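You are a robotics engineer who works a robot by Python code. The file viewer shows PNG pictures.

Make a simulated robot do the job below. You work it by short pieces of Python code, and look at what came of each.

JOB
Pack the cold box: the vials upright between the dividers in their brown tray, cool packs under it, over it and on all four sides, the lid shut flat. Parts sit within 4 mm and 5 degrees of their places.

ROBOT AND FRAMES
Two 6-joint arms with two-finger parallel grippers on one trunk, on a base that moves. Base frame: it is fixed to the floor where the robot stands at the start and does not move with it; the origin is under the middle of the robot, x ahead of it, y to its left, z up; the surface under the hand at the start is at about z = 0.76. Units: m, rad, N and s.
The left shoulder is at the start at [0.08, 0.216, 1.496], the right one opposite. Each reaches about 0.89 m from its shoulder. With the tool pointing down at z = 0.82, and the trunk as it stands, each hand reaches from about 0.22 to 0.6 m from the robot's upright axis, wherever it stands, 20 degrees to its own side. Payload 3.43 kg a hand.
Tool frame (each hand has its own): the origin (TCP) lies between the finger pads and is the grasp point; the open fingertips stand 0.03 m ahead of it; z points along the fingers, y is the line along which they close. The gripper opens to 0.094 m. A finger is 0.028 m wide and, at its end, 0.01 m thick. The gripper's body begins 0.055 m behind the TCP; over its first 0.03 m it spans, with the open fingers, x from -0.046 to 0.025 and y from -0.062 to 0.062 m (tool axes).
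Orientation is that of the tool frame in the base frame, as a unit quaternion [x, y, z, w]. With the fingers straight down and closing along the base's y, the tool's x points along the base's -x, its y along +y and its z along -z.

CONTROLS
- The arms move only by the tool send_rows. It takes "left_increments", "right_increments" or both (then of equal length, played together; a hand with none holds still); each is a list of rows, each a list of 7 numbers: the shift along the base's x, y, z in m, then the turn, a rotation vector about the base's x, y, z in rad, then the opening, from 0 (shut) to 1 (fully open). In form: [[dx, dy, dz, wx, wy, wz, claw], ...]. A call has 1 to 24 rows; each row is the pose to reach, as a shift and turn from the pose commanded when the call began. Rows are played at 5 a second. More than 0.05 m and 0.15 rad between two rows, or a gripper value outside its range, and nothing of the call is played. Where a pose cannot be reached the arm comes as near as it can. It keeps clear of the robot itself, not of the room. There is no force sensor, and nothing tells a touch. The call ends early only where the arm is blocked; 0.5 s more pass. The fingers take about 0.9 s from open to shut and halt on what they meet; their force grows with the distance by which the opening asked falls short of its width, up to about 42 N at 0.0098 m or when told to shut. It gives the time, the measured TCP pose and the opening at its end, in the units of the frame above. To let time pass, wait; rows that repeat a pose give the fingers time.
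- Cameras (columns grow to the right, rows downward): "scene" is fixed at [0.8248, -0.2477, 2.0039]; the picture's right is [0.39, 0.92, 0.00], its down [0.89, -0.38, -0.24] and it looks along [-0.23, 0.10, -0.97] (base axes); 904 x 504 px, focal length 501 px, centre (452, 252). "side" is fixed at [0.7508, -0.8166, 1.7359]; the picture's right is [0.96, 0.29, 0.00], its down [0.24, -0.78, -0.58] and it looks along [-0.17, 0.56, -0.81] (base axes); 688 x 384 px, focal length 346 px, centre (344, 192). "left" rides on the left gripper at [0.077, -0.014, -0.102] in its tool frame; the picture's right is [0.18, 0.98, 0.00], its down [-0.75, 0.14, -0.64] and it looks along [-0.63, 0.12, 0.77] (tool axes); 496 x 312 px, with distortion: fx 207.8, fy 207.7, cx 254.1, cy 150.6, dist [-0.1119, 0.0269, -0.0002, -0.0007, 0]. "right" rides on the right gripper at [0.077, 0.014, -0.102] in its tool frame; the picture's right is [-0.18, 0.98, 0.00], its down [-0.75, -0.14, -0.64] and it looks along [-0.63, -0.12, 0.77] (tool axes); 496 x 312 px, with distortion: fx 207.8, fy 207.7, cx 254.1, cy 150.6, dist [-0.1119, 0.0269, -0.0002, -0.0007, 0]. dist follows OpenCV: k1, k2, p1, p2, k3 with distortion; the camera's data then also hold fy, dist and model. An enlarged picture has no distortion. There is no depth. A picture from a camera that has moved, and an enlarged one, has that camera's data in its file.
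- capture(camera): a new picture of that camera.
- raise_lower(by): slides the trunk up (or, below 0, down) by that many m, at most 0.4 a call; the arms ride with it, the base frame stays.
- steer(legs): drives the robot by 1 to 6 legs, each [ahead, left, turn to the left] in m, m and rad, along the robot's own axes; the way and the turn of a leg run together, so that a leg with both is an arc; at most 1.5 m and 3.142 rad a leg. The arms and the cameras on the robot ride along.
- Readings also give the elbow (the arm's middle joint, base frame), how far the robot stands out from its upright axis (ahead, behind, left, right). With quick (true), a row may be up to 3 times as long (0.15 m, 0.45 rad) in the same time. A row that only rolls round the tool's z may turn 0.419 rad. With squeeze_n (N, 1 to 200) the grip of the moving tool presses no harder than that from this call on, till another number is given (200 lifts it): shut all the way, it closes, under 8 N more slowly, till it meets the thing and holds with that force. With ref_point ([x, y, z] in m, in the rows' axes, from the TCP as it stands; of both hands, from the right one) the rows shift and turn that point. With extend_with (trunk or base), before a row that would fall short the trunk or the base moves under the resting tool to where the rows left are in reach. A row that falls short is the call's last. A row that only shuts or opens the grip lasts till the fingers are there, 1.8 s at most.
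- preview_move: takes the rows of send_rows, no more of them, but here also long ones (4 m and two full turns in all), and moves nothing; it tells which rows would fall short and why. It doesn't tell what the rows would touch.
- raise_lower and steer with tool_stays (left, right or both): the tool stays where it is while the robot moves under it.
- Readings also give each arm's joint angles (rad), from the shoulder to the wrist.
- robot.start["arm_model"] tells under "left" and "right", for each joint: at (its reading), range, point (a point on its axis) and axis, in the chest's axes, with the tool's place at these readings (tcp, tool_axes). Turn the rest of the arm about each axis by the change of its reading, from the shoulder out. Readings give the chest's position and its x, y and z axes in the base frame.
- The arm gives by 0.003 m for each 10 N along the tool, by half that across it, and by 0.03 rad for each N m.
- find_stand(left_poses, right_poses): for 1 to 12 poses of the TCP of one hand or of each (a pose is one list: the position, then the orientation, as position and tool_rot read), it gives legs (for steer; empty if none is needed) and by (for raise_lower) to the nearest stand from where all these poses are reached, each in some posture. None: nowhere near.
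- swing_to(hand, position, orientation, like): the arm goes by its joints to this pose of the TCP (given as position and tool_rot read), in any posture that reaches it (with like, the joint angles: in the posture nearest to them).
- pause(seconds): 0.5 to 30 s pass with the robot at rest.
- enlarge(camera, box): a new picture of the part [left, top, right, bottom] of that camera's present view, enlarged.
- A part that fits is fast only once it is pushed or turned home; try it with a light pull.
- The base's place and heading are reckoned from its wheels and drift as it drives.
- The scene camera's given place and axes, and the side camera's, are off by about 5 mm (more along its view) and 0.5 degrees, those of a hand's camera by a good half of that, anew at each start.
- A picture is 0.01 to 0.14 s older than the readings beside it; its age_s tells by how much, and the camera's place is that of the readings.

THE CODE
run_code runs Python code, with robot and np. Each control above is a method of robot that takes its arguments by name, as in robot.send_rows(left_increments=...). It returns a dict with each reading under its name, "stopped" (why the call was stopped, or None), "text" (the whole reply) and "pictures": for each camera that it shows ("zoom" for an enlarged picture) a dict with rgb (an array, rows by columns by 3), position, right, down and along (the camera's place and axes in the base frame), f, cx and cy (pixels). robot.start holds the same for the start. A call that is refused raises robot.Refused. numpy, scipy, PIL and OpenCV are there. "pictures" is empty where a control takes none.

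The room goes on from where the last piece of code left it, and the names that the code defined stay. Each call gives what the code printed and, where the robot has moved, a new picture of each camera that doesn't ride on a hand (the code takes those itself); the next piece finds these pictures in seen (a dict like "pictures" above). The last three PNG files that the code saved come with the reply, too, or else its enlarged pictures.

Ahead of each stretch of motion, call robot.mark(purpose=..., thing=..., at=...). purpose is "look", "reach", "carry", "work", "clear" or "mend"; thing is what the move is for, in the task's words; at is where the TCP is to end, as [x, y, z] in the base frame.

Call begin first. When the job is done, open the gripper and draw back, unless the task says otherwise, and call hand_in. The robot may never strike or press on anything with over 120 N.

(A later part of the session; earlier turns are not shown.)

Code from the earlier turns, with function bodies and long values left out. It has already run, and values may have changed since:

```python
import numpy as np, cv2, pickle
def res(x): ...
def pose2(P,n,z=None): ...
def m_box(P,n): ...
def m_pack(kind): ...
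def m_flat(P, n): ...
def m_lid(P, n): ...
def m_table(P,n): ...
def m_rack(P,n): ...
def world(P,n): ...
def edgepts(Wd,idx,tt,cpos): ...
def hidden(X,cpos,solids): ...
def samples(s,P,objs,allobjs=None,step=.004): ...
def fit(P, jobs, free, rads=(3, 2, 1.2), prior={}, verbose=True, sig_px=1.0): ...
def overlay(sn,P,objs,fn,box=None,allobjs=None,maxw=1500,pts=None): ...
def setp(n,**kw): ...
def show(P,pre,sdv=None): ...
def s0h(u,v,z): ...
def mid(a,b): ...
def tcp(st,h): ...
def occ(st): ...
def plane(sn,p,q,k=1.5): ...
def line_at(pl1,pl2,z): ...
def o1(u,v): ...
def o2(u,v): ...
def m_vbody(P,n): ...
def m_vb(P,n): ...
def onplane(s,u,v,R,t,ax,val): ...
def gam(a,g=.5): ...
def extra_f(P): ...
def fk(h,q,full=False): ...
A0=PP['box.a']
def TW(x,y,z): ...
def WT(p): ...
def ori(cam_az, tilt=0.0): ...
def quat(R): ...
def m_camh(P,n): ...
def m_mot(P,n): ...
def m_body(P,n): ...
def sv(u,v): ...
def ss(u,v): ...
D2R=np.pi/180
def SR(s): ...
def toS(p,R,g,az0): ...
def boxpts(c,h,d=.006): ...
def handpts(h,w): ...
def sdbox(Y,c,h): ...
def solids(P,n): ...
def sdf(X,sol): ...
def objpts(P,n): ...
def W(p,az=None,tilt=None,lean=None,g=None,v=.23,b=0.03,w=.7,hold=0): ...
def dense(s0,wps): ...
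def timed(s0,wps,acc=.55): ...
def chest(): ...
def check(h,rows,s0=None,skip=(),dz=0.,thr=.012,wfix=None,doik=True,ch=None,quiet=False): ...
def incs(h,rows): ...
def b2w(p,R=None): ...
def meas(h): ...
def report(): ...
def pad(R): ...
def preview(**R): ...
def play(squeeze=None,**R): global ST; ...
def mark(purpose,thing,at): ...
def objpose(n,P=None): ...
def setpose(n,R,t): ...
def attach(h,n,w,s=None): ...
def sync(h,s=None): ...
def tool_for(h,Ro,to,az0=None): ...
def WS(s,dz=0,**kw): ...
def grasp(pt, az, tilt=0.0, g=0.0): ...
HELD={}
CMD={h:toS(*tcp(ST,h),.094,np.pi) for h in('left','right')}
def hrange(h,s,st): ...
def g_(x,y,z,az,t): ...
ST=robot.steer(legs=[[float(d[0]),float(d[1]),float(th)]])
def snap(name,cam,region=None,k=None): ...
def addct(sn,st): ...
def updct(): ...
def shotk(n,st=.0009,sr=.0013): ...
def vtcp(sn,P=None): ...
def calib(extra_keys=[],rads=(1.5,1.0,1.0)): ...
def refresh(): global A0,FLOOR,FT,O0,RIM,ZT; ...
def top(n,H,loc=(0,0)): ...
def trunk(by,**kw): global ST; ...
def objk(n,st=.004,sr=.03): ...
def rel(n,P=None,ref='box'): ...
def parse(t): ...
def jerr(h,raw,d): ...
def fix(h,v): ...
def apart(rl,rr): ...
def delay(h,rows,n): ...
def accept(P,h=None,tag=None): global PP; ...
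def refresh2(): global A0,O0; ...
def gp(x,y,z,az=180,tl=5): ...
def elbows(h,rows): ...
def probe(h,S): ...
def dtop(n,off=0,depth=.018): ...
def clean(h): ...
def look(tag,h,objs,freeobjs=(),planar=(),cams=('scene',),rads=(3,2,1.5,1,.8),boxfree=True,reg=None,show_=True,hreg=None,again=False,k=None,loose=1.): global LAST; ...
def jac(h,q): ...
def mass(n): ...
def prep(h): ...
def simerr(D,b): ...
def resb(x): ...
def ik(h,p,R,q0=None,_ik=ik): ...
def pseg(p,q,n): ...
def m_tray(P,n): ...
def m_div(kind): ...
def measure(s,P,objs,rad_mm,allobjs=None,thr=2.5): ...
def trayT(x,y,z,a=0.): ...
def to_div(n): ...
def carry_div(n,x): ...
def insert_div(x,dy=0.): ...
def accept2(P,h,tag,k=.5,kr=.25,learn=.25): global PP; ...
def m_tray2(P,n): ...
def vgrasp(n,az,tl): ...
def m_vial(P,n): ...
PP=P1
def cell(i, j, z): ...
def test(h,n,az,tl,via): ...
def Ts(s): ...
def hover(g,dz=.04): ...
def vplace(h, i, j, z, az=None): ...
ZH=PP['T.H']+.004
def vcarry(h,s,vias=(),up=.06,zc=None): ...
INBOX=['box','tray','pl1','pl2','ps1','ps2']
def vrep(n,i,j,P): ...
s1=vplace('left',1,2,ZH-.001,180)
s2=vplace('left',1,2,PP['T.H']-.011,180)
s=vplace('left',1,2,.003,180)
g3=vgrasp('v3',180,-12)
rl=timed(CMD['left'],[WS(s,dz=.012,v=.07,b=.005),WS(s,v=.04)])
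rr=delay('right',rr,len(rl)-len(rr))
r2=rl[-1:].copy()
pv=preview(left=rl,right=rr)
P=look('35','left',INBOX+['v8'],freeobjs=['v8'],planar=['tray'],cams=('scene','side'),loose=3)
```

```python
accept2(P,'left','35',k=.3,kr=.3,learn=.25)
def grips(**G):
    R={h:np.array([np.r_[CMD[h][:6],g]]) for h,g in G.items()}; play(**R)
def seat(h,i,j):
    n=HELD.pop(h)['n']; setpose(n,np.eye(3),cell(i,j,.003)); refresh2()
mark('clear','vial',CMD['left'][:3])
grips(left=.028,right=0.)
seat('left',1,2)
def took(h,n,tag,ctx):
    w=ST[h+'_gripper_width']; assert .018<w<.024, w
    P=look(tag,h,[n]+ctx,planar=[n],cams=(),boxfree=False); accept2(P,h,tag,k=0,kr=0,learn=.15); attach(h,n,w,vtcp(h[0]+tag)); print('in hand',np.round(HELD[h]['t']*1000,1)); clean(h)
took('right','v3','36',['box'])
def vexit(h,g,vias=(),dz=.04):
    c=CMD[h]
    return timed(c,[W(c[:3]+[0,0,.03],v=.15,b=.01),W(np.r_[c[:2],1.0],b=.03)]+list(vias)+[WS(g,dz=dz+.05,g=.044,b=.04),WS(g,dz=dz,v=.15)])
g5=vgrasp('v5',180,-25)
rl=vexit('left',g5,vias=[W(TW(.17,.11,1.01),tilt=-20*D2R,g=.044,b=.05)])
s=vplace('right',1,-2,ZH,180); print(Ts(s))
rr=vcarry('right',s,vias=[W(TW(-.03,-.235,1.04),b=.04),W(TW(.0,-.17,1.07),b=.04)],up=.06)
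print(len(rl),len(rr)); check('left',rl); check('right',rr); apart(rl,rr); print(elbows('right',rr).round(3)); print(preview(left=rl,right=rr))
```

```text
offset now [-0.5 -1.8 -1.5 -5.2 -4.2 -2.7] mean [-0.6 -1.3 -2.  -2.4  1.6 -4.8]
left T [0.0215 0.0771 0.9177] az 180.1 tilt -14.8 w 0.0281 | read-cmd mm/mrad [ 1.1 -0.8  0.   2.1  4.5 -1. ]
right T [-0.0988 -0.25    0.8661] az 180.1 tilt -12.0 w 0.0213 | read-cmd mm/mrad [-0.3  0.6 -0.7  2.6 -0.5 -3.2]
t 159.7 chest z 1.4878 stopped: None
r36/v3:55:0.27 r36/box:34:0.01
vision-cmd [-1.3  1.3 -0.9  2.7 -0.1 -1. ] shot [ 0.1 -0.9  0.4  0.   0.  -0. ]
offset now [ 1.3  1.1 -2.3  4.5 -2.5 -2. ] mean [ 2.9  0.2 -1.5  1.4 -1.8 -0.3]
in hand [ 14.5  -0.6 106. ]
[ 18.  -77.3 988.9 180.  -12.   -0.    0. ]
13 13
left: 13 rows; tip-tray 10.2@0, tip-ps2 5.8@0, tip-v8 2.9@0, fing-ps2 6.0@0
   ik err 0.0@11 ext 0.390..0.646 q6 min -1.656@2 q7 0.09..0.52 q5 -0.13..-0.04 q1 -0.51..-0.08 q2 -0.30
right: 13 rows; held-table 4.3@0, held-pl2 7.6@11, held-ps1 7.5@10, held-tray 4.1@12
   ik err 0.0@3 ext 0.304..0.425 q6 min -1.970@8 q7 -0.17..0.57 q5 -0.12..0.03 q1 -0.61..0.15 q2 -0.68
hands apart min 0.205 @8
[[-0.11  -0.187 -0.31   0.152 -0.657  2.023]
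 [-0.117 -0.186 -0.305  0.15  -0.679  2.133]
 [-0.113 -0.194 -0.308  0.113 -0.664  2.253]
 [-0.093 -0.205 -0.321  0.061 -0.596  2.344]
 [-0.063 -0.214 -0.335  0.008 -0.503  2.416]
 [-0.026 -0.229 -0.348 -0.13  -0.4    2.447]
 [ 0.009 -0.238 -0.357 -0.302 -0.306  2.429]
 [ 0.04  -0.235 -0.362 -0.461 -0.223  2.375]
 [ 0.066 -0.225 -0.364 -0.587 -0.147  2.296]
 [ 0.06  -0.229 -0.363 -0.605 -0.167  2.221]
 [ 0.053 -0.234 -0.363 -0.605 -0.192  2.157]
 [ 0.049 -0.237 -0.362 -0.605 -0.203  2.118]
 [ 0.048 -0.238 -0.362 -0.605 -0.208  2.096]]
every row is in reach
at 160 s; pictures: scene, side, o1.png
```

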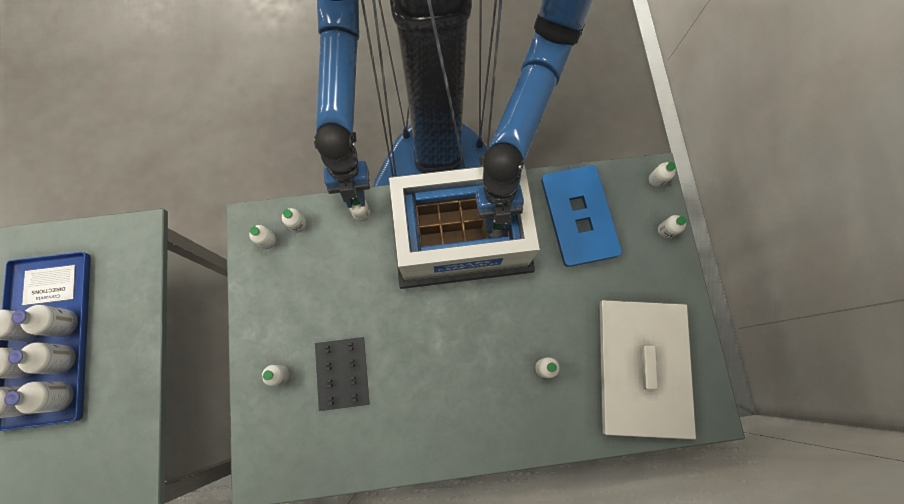

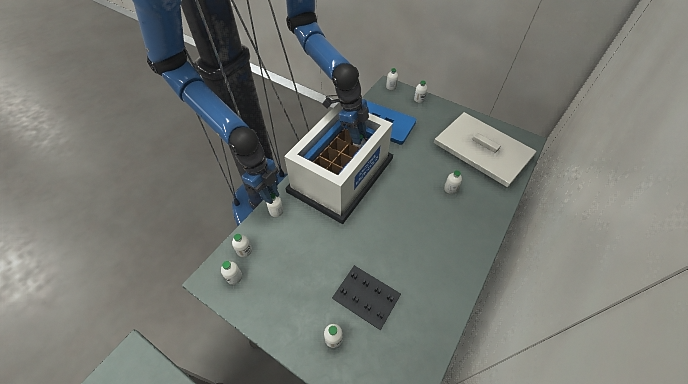

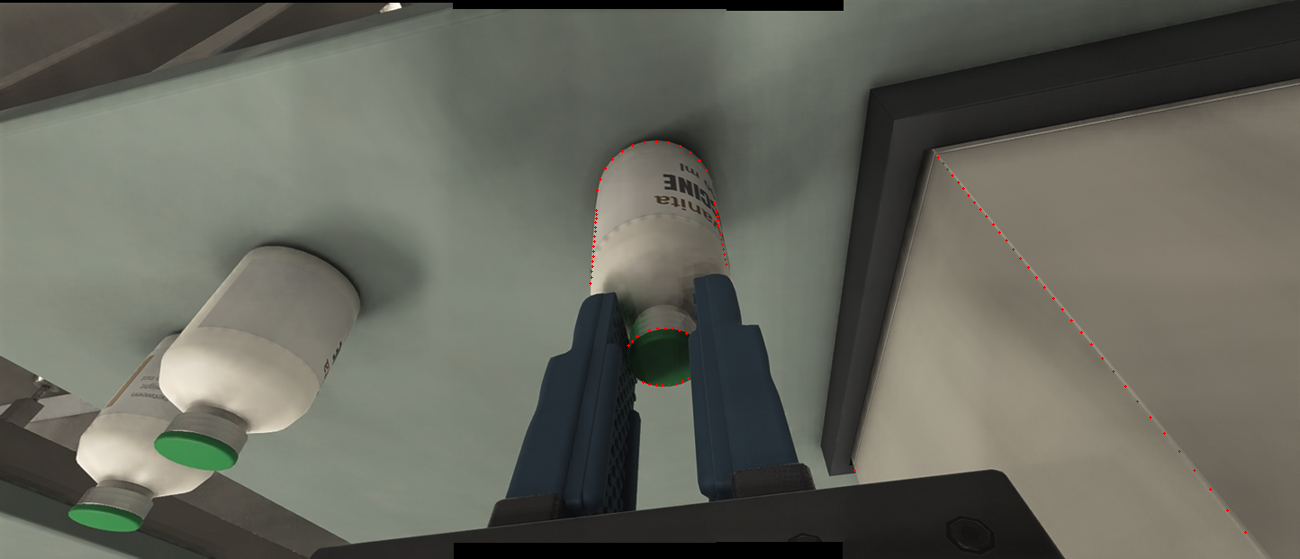

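```python
mark('carry','vial',vplace('right',1,-2,.003,180)[:3])
play(left=rl,right=rr)
PLACED=['v8']
def vlook(tag,h,i,j,loose=1.):
    n=HELD[h]['n']; P=look(tag,h,INBOX+[n],freeobjs=[n],planar=['tray'],cams=('scene','side'),loose=loose); vrep(n,i,j,P); rel('tray',P); return P
P=vlook('37','right',1,-2)
```

```text
left T [0.3456 0.1585 0.9062] az 180.1 tilt -24.9 w 0.0438 | read-cmd mm/mrad [1.7 0.3 1.5 2.4 2.4 2.2]
right T [ 0.0189 -0.0761  0.9886] az 180.2 tilt -11.9 w 0.0213 | read-cmd mm/mrad [ 1.2  0.9 -0.3  2.9  1.3 -0.9]
t 162.8 chest z 1.4878 stopped: None
r37/box:115:0.10 r37/tray:285:0.06 r37/pl2:36:0.36 r37/ps1:29:0.13 r37/ps2:15:0.19 r37/v3:50:0.18 s37_/box:242:0.04 s37_/tray:301:0.06 s37_/pl1:34:0.08 s37_/pl2:42:0.06 s37_/ps1:35:0.27 s37_/ps2:43:0.03 s37_/v3:35:0.19 d37_/box:353:0.08 d37_/tray:196:0.14 d37_/pl1:14:0.06 d37_/pl2:40:0.09 d37_/ps2:30:0.44 d37_/v3:37:0.15
box shift [ 0.  -0.1] 0.01
vision-cmd [ 0.2  1.   0.4  1.3  0.8 -0. ] shot [ 0.2 -0.3  1.  -0.4 -0.5  0.4]
in-hand change (sigmas) [-0.1 -0.5 -0.3  0.5 -1.5 -0.1]
v3 bottom-cell mm [ 1.7  0.8 75.3] axis lean deg [-1.27  0.08]
tray in box mm [-0.   0.3 48.6] yaw,pitch,roll deg [90.05  0.1  -0.11]
at 163 s; pictures: scene, side, o1.png, o2.png, o3.png
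```

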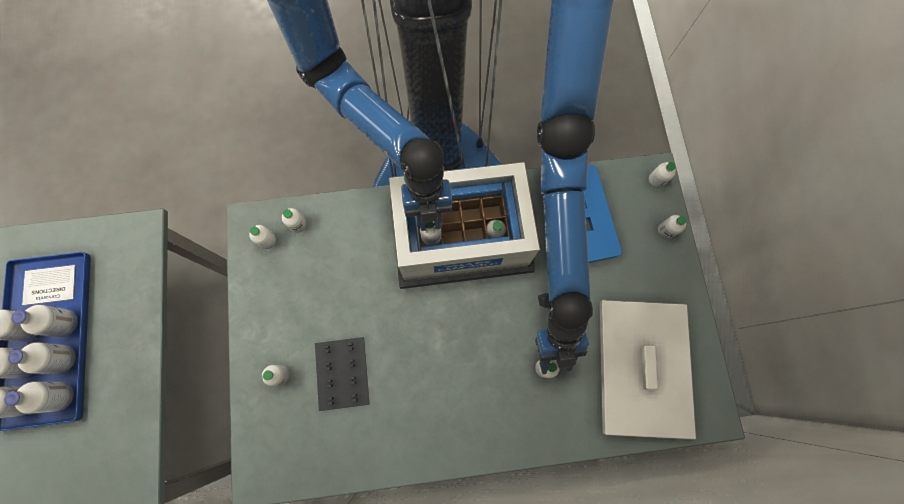

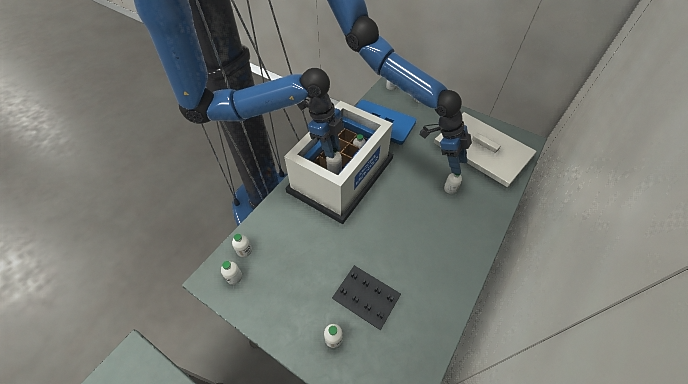

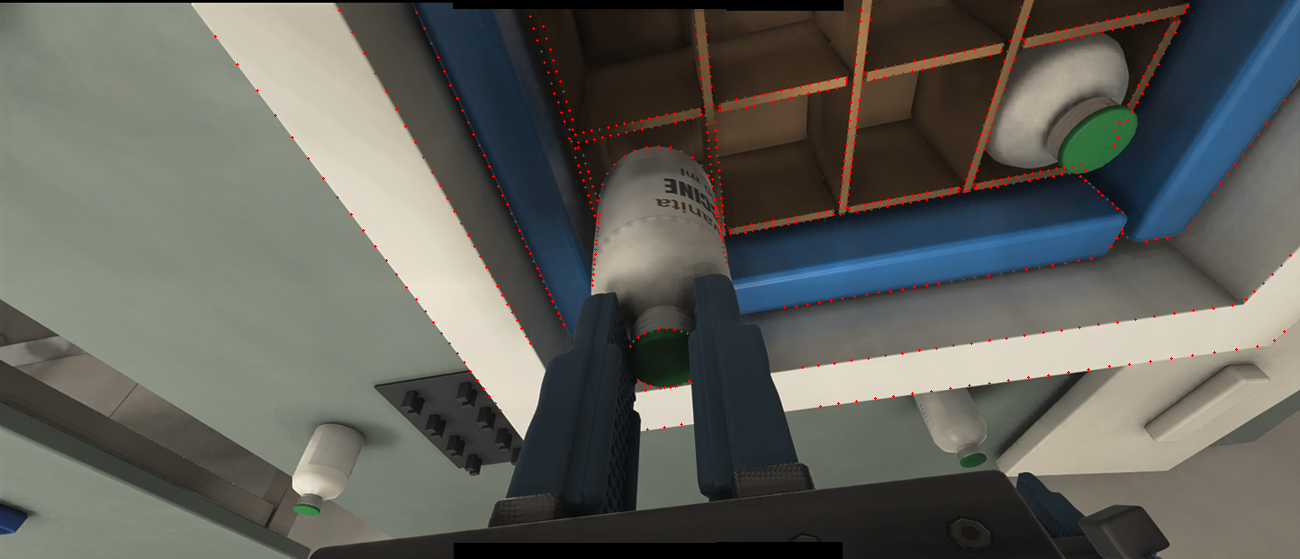

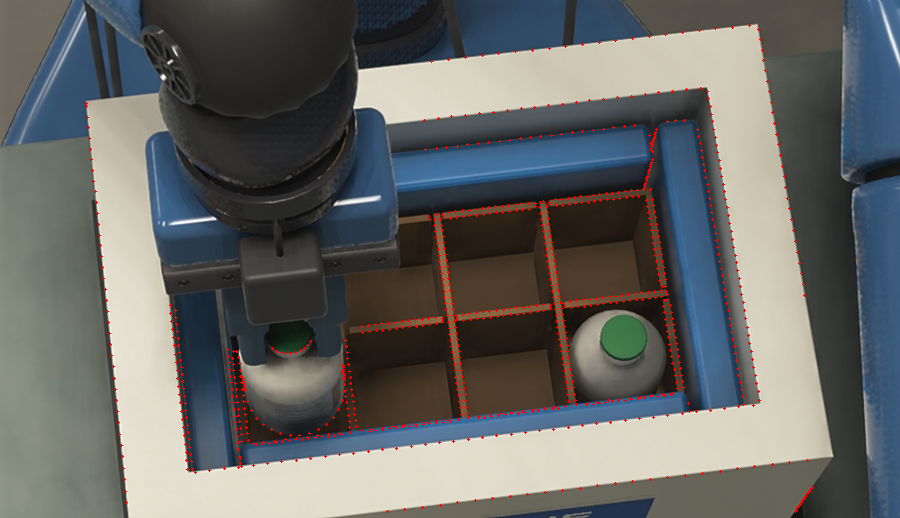

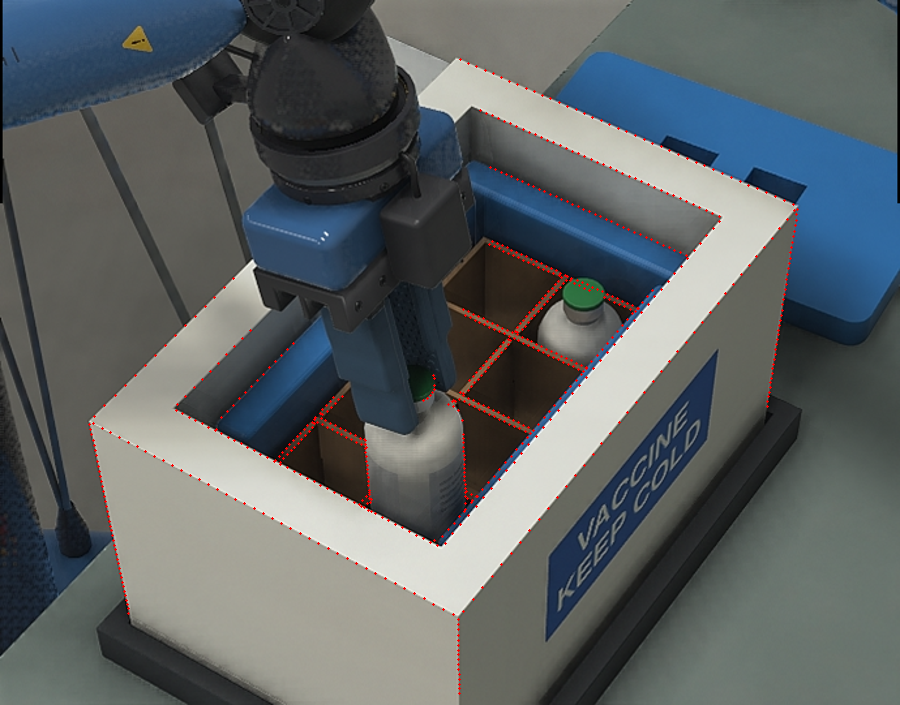

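```python
def vstart(P,h,i,j,tag,tag2,k=.6):
    accept2(P,h,tag,k=k,kr=.5)
    az=round((CMD[h][3]-A0)/D2R/90)*90
    s1=vplace(h,i,j,ZH-.001,az); s2=vplace(h,i,j,PP['T.H']-.010,az); print(Ts(CMD[h]),Ts(s1))
    r=np.array([s1,s1*.8+s2*.2,s1*.45+s2*.55,s2]); check(h,r,thr=.005,doik=False)
    pv=preview(**{h:r}); assert pv=='every row is in reach',pv
    play(**{h:r})
    return vlook(tag2,h,i,j,loose=3)
P=vstart(P,'right',1,-2,'37','38')
```

```text
offset now [ 3.1  1.2 -1.1  2.7 -1.  -0.4] mean [ 2.6  0.4 -1.6  1.9 -1.9 -0.6]
[ 17.8  -76.6  989.1  180.   -12.    -0.01   0.  ] [ 18.4  -77.   987.5  180.   -10.7   -0.09   0.  ]
right: 4 rows; held-tray 0.8@2
left T [0.3453 0.1584 0.9057] az 180.1 tilt -24.9 w 0.0438 | read-cmd mm/mrad [1.4 0.3 1.  2.4 2.4 2.2]
right T [ 0.02   -0.0771  0.9739] az 179.9 tilt -10.5 w 0.0213 | read-cmd mm/mrad [ 1.5 -0.5 -0.6 -1.1  2.8 -0.3]
t 163.9 chest z 1.4887 stopped: None
r38/box:108:0.09 r38/tray:291:0.07 r38/pl2:36:0.42 r38/ps1:28:0.04 r38/ps2:12:0.29 r38/v3:43:0.15 s38_/box:242:0.04 s38_/tray:295:0.06 s38_/pl1:34:0.09 s38_/pl2:42:0.06 s38_/ps1:31:0.29 s38_/ps2:43:0.03 s38_/v3:36:0.09 d38_/box:347:0.07 d38_/tray:176:0.14 d38_/pl1:11:0.06 d38_/pl2:40:0.08 d38_/ps2:31:0.44 d38_/v3:28:0.21
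box shift [-0.  0.] -0.01
vision-cmd [ 0.7  1.1 -0.3 -1.4  2.8 -1.1] shot [ 0.3  0.2  0.5 -0.2  0.4  0. ]
in-hand change (sigmas) [ 0.  -0.2  0.   0.6 -0.1 -0.1]
v3 bottom-cell mm [ 0.4  1.1 59.8] axis lean deg [-0.07  0.14]
tray in box mm [-0.   0.3 48.6] yaw,pitch,roll deg [90.    0.1  -0.11]
at 164 s; pictures: scene, side, o1.png, o2.png, o3.png
```

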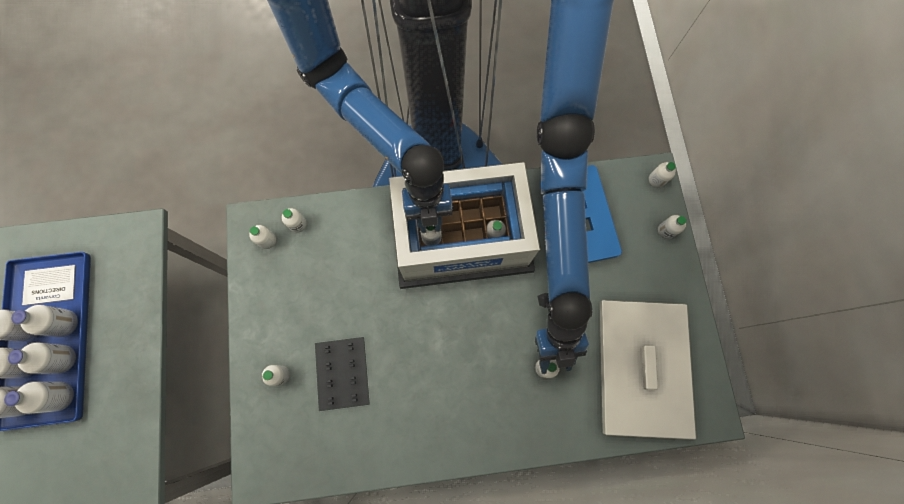

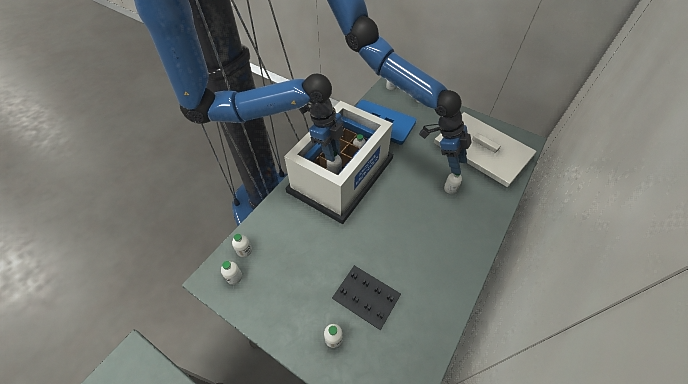

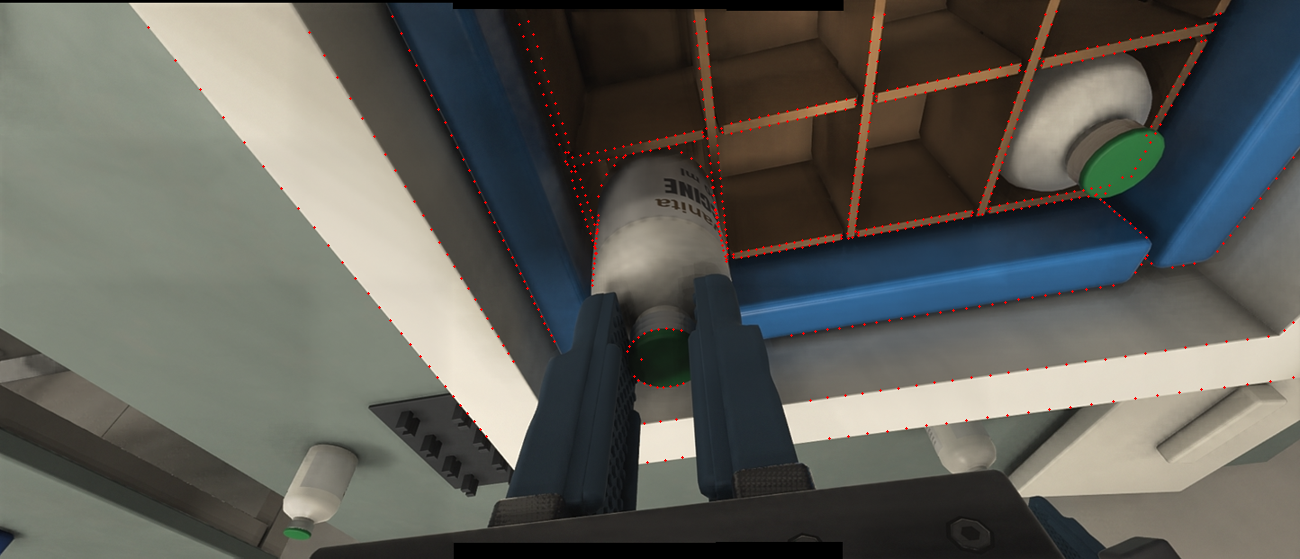

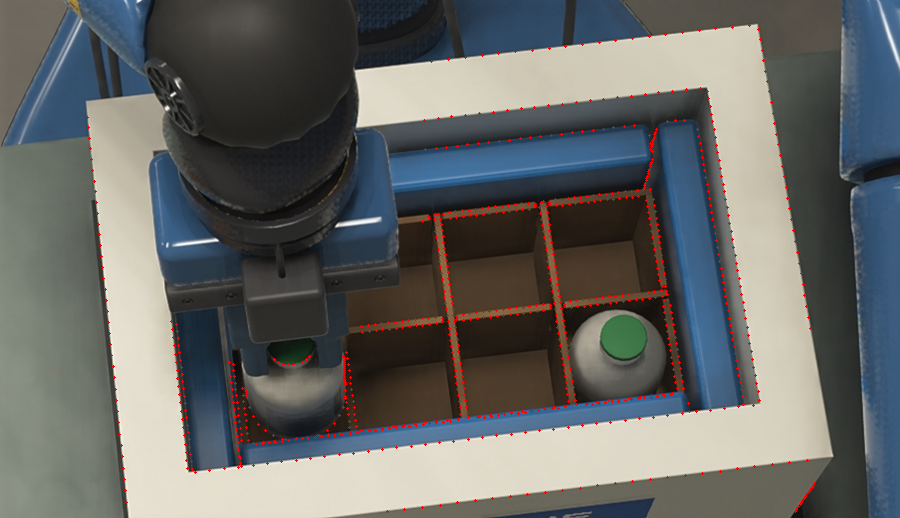

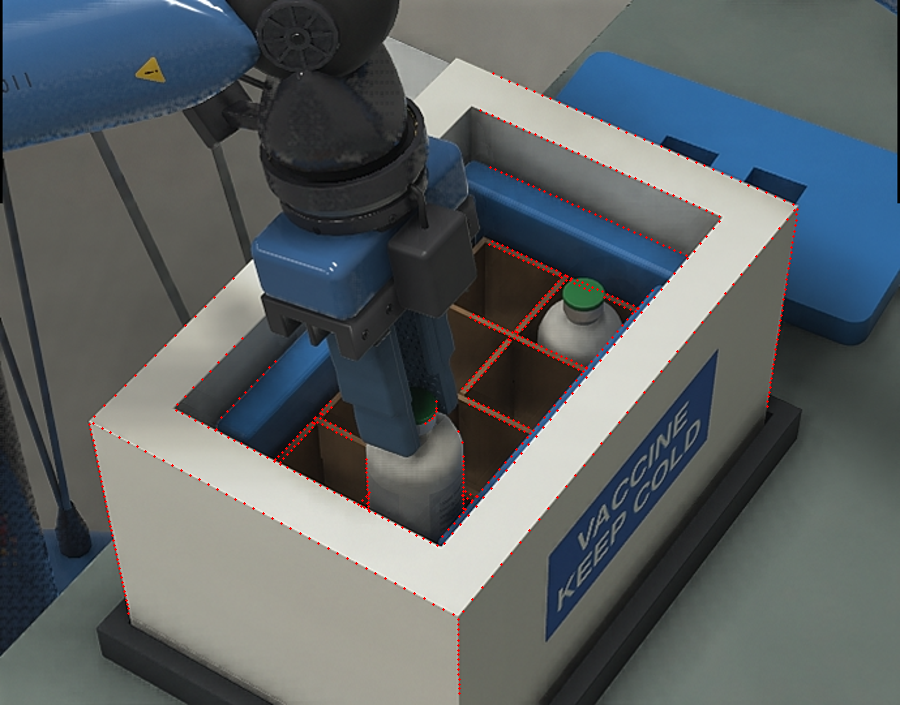

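```python
accept2(P,'right','38',k=.7,kr=.5,learn=.3)
P=look('39','left',['v5','lid','table'],planar=['v5'],cams=('scene','side'),reg={'scene':(500,300,700,440),'side':(420,110,540,210)})
print(np.round(WT(objpose('v5',P)[1])*1000,1))
```

```text
offset now [ 3.6  2.  -1.7  0.9  1.4 -1.6] mean [ 2.8  0.6 -1.5  2.1 -1.7 -0.5]
l39/v5:80:0.13 l39/lid:109:0.03 l39/table:13:0.16 s39_/v5:37:0.10 s39_/lid:171:0.07 d39_/v5:57:0.10 d39_/lid:138:0.14 d39_/table:29:0.23
vision-cmd [ 0.7  1.2 -0.9  0.4  3.6  1.7] shot [ 0.3  0.4  0.3 -0.4  0.2  0.6]
[356.7 157.9 759.2]
at 164 s; pictures: o1.png, o2.png, o3.png
```

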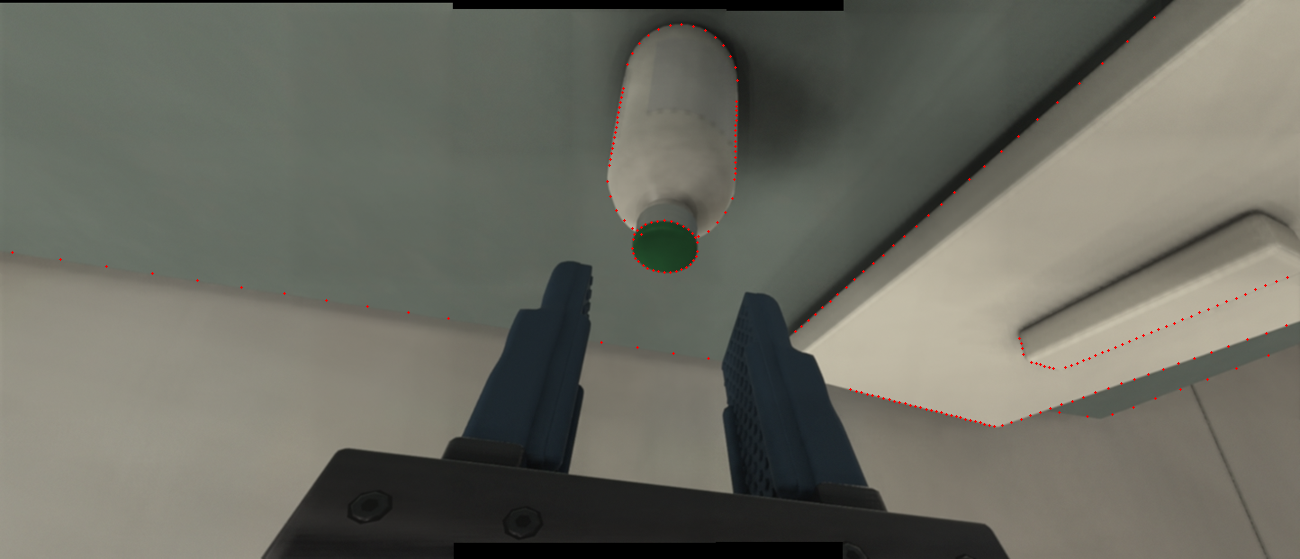

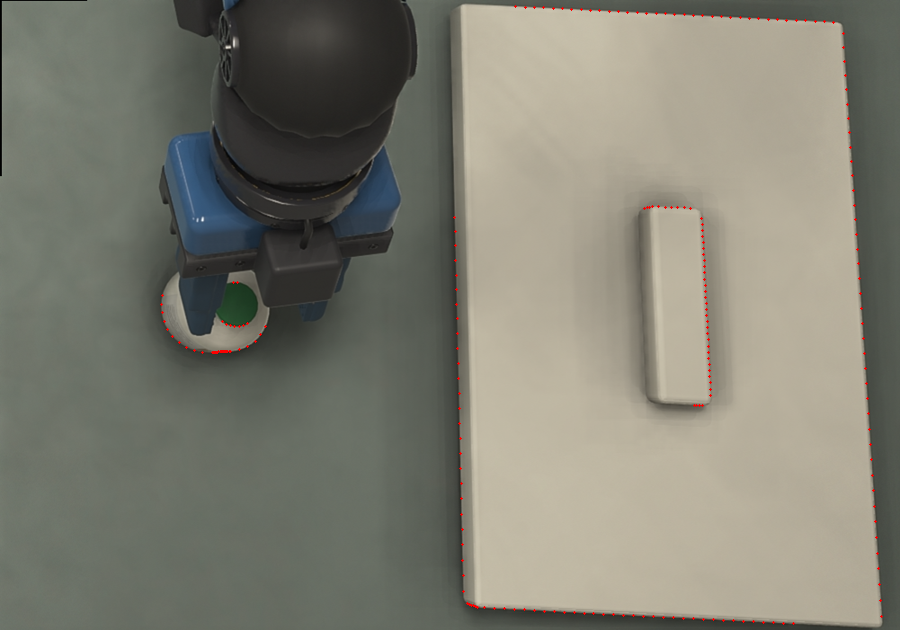

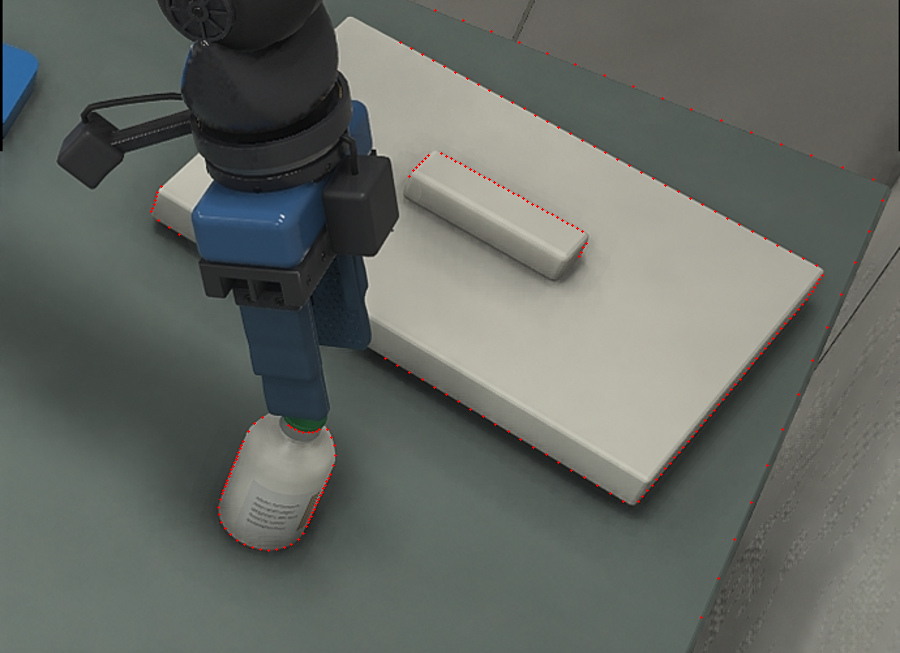

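```python
accept2(P,'left','39',k=.6,kr=.5,learn=.2)
def vgrasp(n,az,tl): return grasp(top(n,PP['V.H']-(.013 if abs(tl)<20 else .0115)),A0+az*D2R,tl*D2R,.044)
def vdown(h,i,j,ho,g,tag):
    az=round((CMD[h][3]-A0)/D2R/90)*90; s=vplace(h,i,j,.0025,az)
    R={h:timed(CMD[h],[WS(s,dz=.012,v=.07,b=.005),WS(s,v=.04)])}
    if ho:
        r=timed(CMD[ho],[WS(g,v=.08)]); R[ho]=delay(ho,r,len(R[h])-len(r))
    for k_,r in R.items(): check(k_,r,thr=.008)
    pv=preview(**R); assert pv=='every row is in reach',pv
    play(**R); return vlook(tag,h,i,j,loose=3)
g5=vgrasp('v5',180,-25)
P=vdown('right',1,-2,'left',g5,'40')
```

```text
offset now [ 0.1 -0.2 -2.7 -2.8  3.5 -2.5] mean [-0.6 -1.5 -1.9 -3.1  0.2 -4.3]
right: 6 rows; held-tray -0.6@5, held-pl2 7.2@0, held-ps1 7.4@4, fing-ps1 5.3@5, held-f1 2.5@5, tip-tray 7.3@5
   ik err 0.0@5 ext 0.426..0.464 q6 min -1.661@0 q7 0.58..0.59 q5 -0.10..-0.10 q1 -0.60..-0.59 q2 -0.21
left: 6 rows; tip-v5 7.6@5
   ik err 0.0@4 ext 0.646..0.670 q6 min -0.946@0 q7 0.09..0.11 q5 -0.05..-0.04 q1 -0.08..-0.07 q2 0.49
left T [0.3443 0.1561 0.8666] az 180.1 tilt -24.9 w 0.0438 | read-cmd mm/mrad [-0.2 -1.7  0.4  2.3  2.4  2.2]
right T [ 0.0183 -0.0779  0.9167] az 179.9 tilt -10.5 w 0.0213 | read-cmd mm/mrad [-0.4 -0.6 -0.1 -1.  -1.2  3.3]
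t 165.5 chest z 1.4887 stopped: None
r40/box:48:0.08 r40/tray:269:0.07 r40/pl1:5:0.39 r40/pl2:39:0.23 r40/ps1:24:0.14 r40/ps2:1:0.42 r40/v3:25:0.06 s40_/box:223:0.04 s40_/tray:281:0.07 s40_/pl1:35:0.09 s40_/pl2:42:0.05 s40_/ps1:22:0.38 s40_/ps2:43:0.04 s40_/v3:25:0.07 d40_/box:339:0.09 d40_/tray:132:0.12 d40_/pl1:12:0.32 d40_/pl2:40:0.08 d40_/ps2:29:0.47 d40_/v3:10:0.14
box shift [-0.  -0.1] 0.02
vision-cmd [-0.7  0.3  0.9 -0.7 -3.7  0.5] shot [-0.8  0.8 -0.2 -0.9  0.   0.2]
in-hand change (sigmas) [-0.  -0.1  0.   0.4  0.  -0.1]
v3 bottom-cell mm [-0.3  0.2  3.4] axis lean deg [-0.14 -0.05]
tray in box mm [ 0.   0.4 48.6] yaw,pitch,roll deg [89.96  0.1  -0.11]
at 166 s; pictures: scene, side, o1.png, o2.png, o3.png
```

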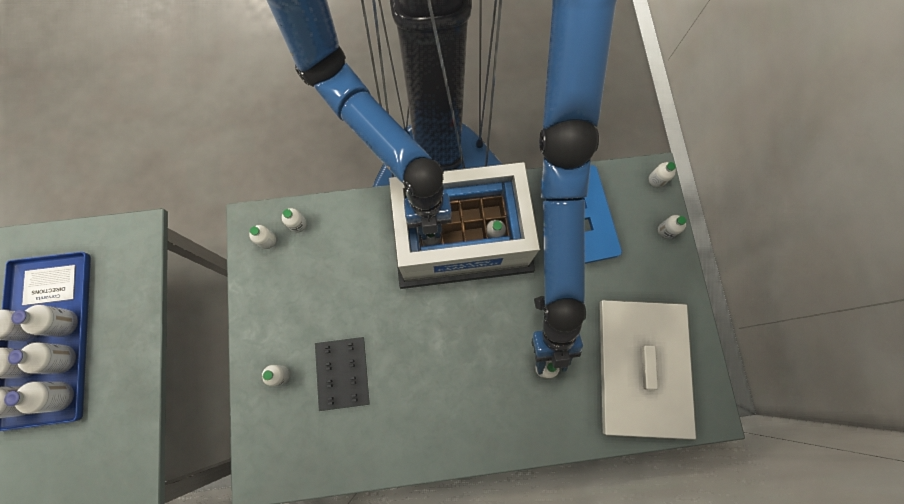

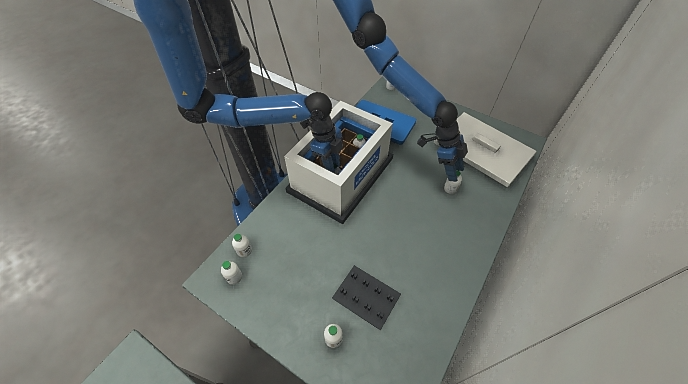

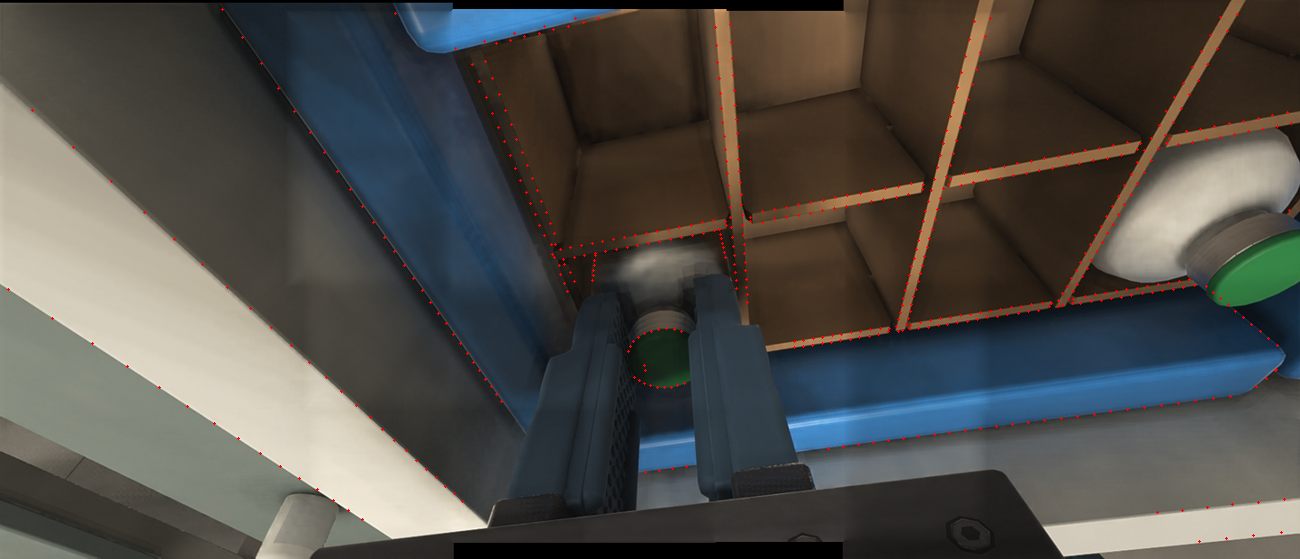

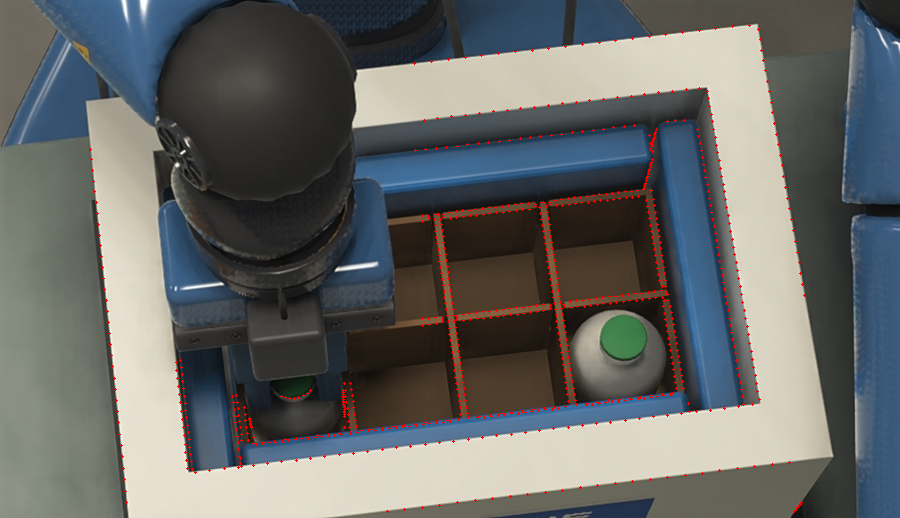

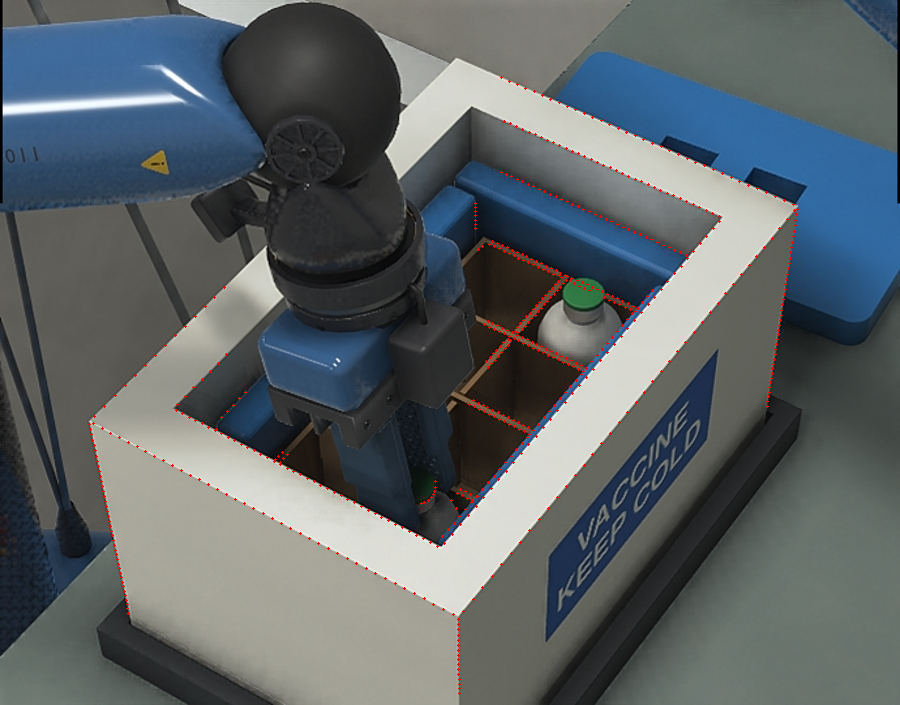

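```python
accept2(P,'right','40',k=.3,kr=.3,learn=.25)
mark('clear','vial',CMD['right'][:3])
grips(right=.028,left=0.)
seat('right',1,-2)
took('left','v5','41',['lid','table'])
g4=vgrasp('v4',180,-25)
rr=vexit('right',g4,vias=[W(TW(.13,-.24,1.01),tilt=-18*D2R,g=.044,b=.06)])
s=vplace('left',1,1,ZH,180); print(Ts(s))
rl=vcarry('left',s,vias=[W(TW(.19,.095,1.06),b=.06)],up=.05)
print(len(rl),len(rr)); check('left',rl); check('right',rr); apart(rl,rr); print(preview(left=rl,right=rr))
```

```text
offset now [ 2.6  1.9 -0.7  0.7 -3.8 -0.5] mean [ 3.   1.  -1.5  1.7 -0.7 -0.8]
left T [0.3444 0.1563 0.867 ] az 180.0 tilt -25.0 w 0.0214 | read-cmd mm/mrad [-0.1 -1.5  0.8  0.6  0.3  3.6]
right T [ 0.0184 -0.0778  0.9164] az 179.9 tilt -10.5 w 0.0278 | read-cmd mm/mrad [ 0.1 -0.3 -0.8 -0.9  0.3  3. ]
t 167.6 chest z 1.4887 stopped: None
l41/v5:56:0.18 l41/lid:112:0.11 l41/table:18:0.38
vision-cmd [ 0.4  0.2 -0.3  0.6  0.7  1.7] shot [ 1.1 -0.4  0.9  0.   0.1  0.5]
offset now [ 0.3 -0.6 -2.7 -2.3  2.5 -1.7] mean [-0.4 -1.2 -2.1 -3.   0.8 -4. ]
in hand [ 34.1  -0.  101.7]
[ 13.7  26.6 988.7 180.  -25.    0.    0. ]
15 16
left: 15 rows; held-table 4.2@0, body-otherhand 6.0@12, fing-otherhand 28.8@11, held-otherhand 36.6@11, tip-otherhand 36.7@14, held-pl2 7.7@13, held-tray 4.1@14, held-v8 8.3@14
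   ik err 0.0@0 ext 0.344..0.663 q6 min -1.748@10 q7 0.10..0.74 q5 -0.30..-0.04 q1 -0.77..-0.08 q2 -0.30
right: 16 rows; tip-tray 10.1@0, tip-ps1 6.2@0, tip-v3 2.8@0, fing-ps1 6.4@0
   ik err 0.0@0 ext 0.399..0.645 q6 min -1.746@2 q7 -0.59..0.58 q5 -0.10..0.24 q1 -0.59..0.50 q2 -0.22
hands apart min 0.206 @3
every row is in reach
at 168 s; pictures: scene, side, o1.png
```

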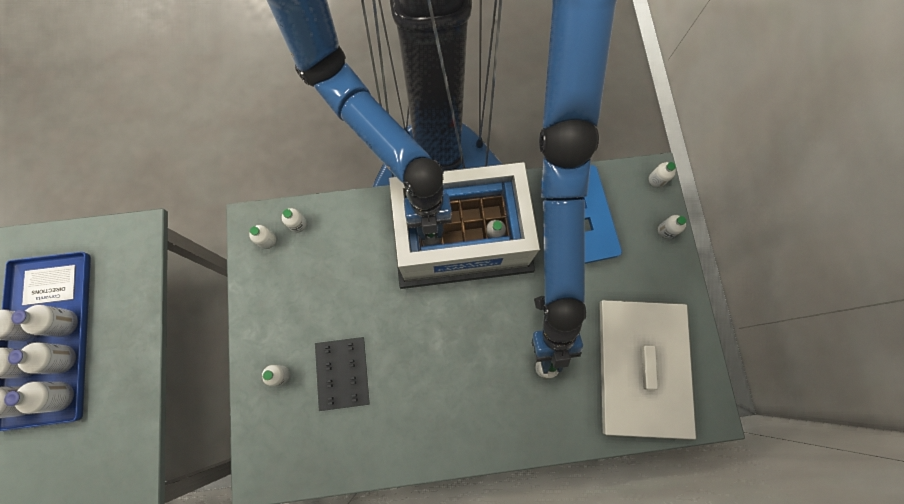

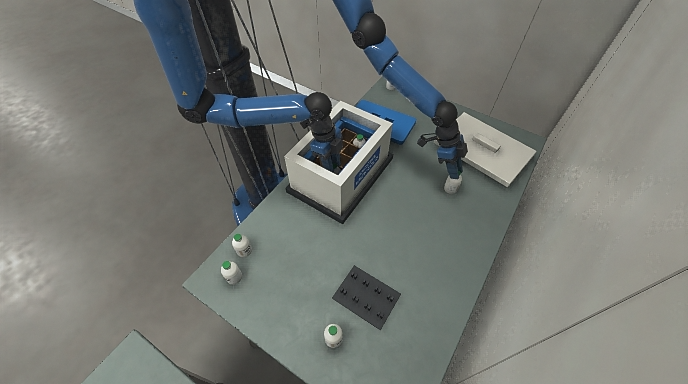

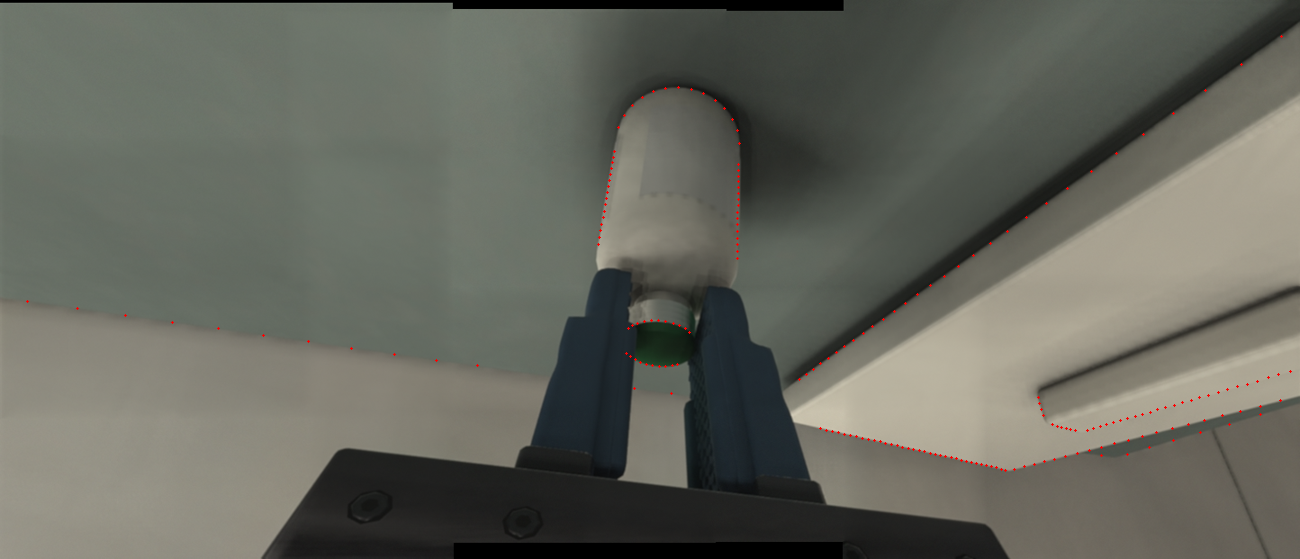

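```python
mark('carry','vial',vplace('left',1,1,.003,180)[:3])
play(left=rl,right=rr)
P=vlook('42','left',1,1)
```

```text
left T [0.0165 0.0275 0.9888] az 179.9 tilt -25.0 w 0.0213 | read-cmd mm/mrad [ 3.   0.1  0.1 -2.3 -0.   1. ]
right T [ 0.283  -0.4784  0.9063] az 179.9 tilt -24.7 w 0.0444 | read-cmd mm/mrad [ 1.3 -1.7  0.1 -2.2  4.5  1.6]
t 171.3 chest z 1.4887 stopped: None
l42/box:149:0.17 l42/tray:247:0.09 l42/pl2:45:0.22 l42/ps1:20:0.41 l42/ps2:41:0.23 l42/v5:55:0.11 s42_/box:286:0.04 s42_/tray:313:0.04 s42_/pl1:29:0.12 s42_/pl2:42:0.07 s42_/ps1:84:0.13 s42_/ps2:35:0.02 s42_/v5:61:0.12 d42_/box:355:0.07 d42_/tray:255:0.14 d42_/pl1:39:0.09 d42_/pl2:40:0.07 d42_/ps2:17:0.52 d42_/v5:47:0.16
box shift [0.  0.1] -0.01
vision-cmd [ 1.5 -0.5 -0.8  3.1 -0.7 -0.4] shot [-1.1 -0.6  0.1  0.5 -0.4 -0.5]
in-hand change (sigmas) [-0.2  0.1  0.   0.  -0.9 -0. ]
v5 bottom-cell mm [ 2.9  0.1 73.6] axis lean deg [-0.8  -0.02]
tray in box mm [ 0.1  0.3 48.6] yaw,pitch,roll deg [90.06  0.1  -0.11]
at 171 s; pictures: scene, side, o1.png, o2.png, o3.png
```

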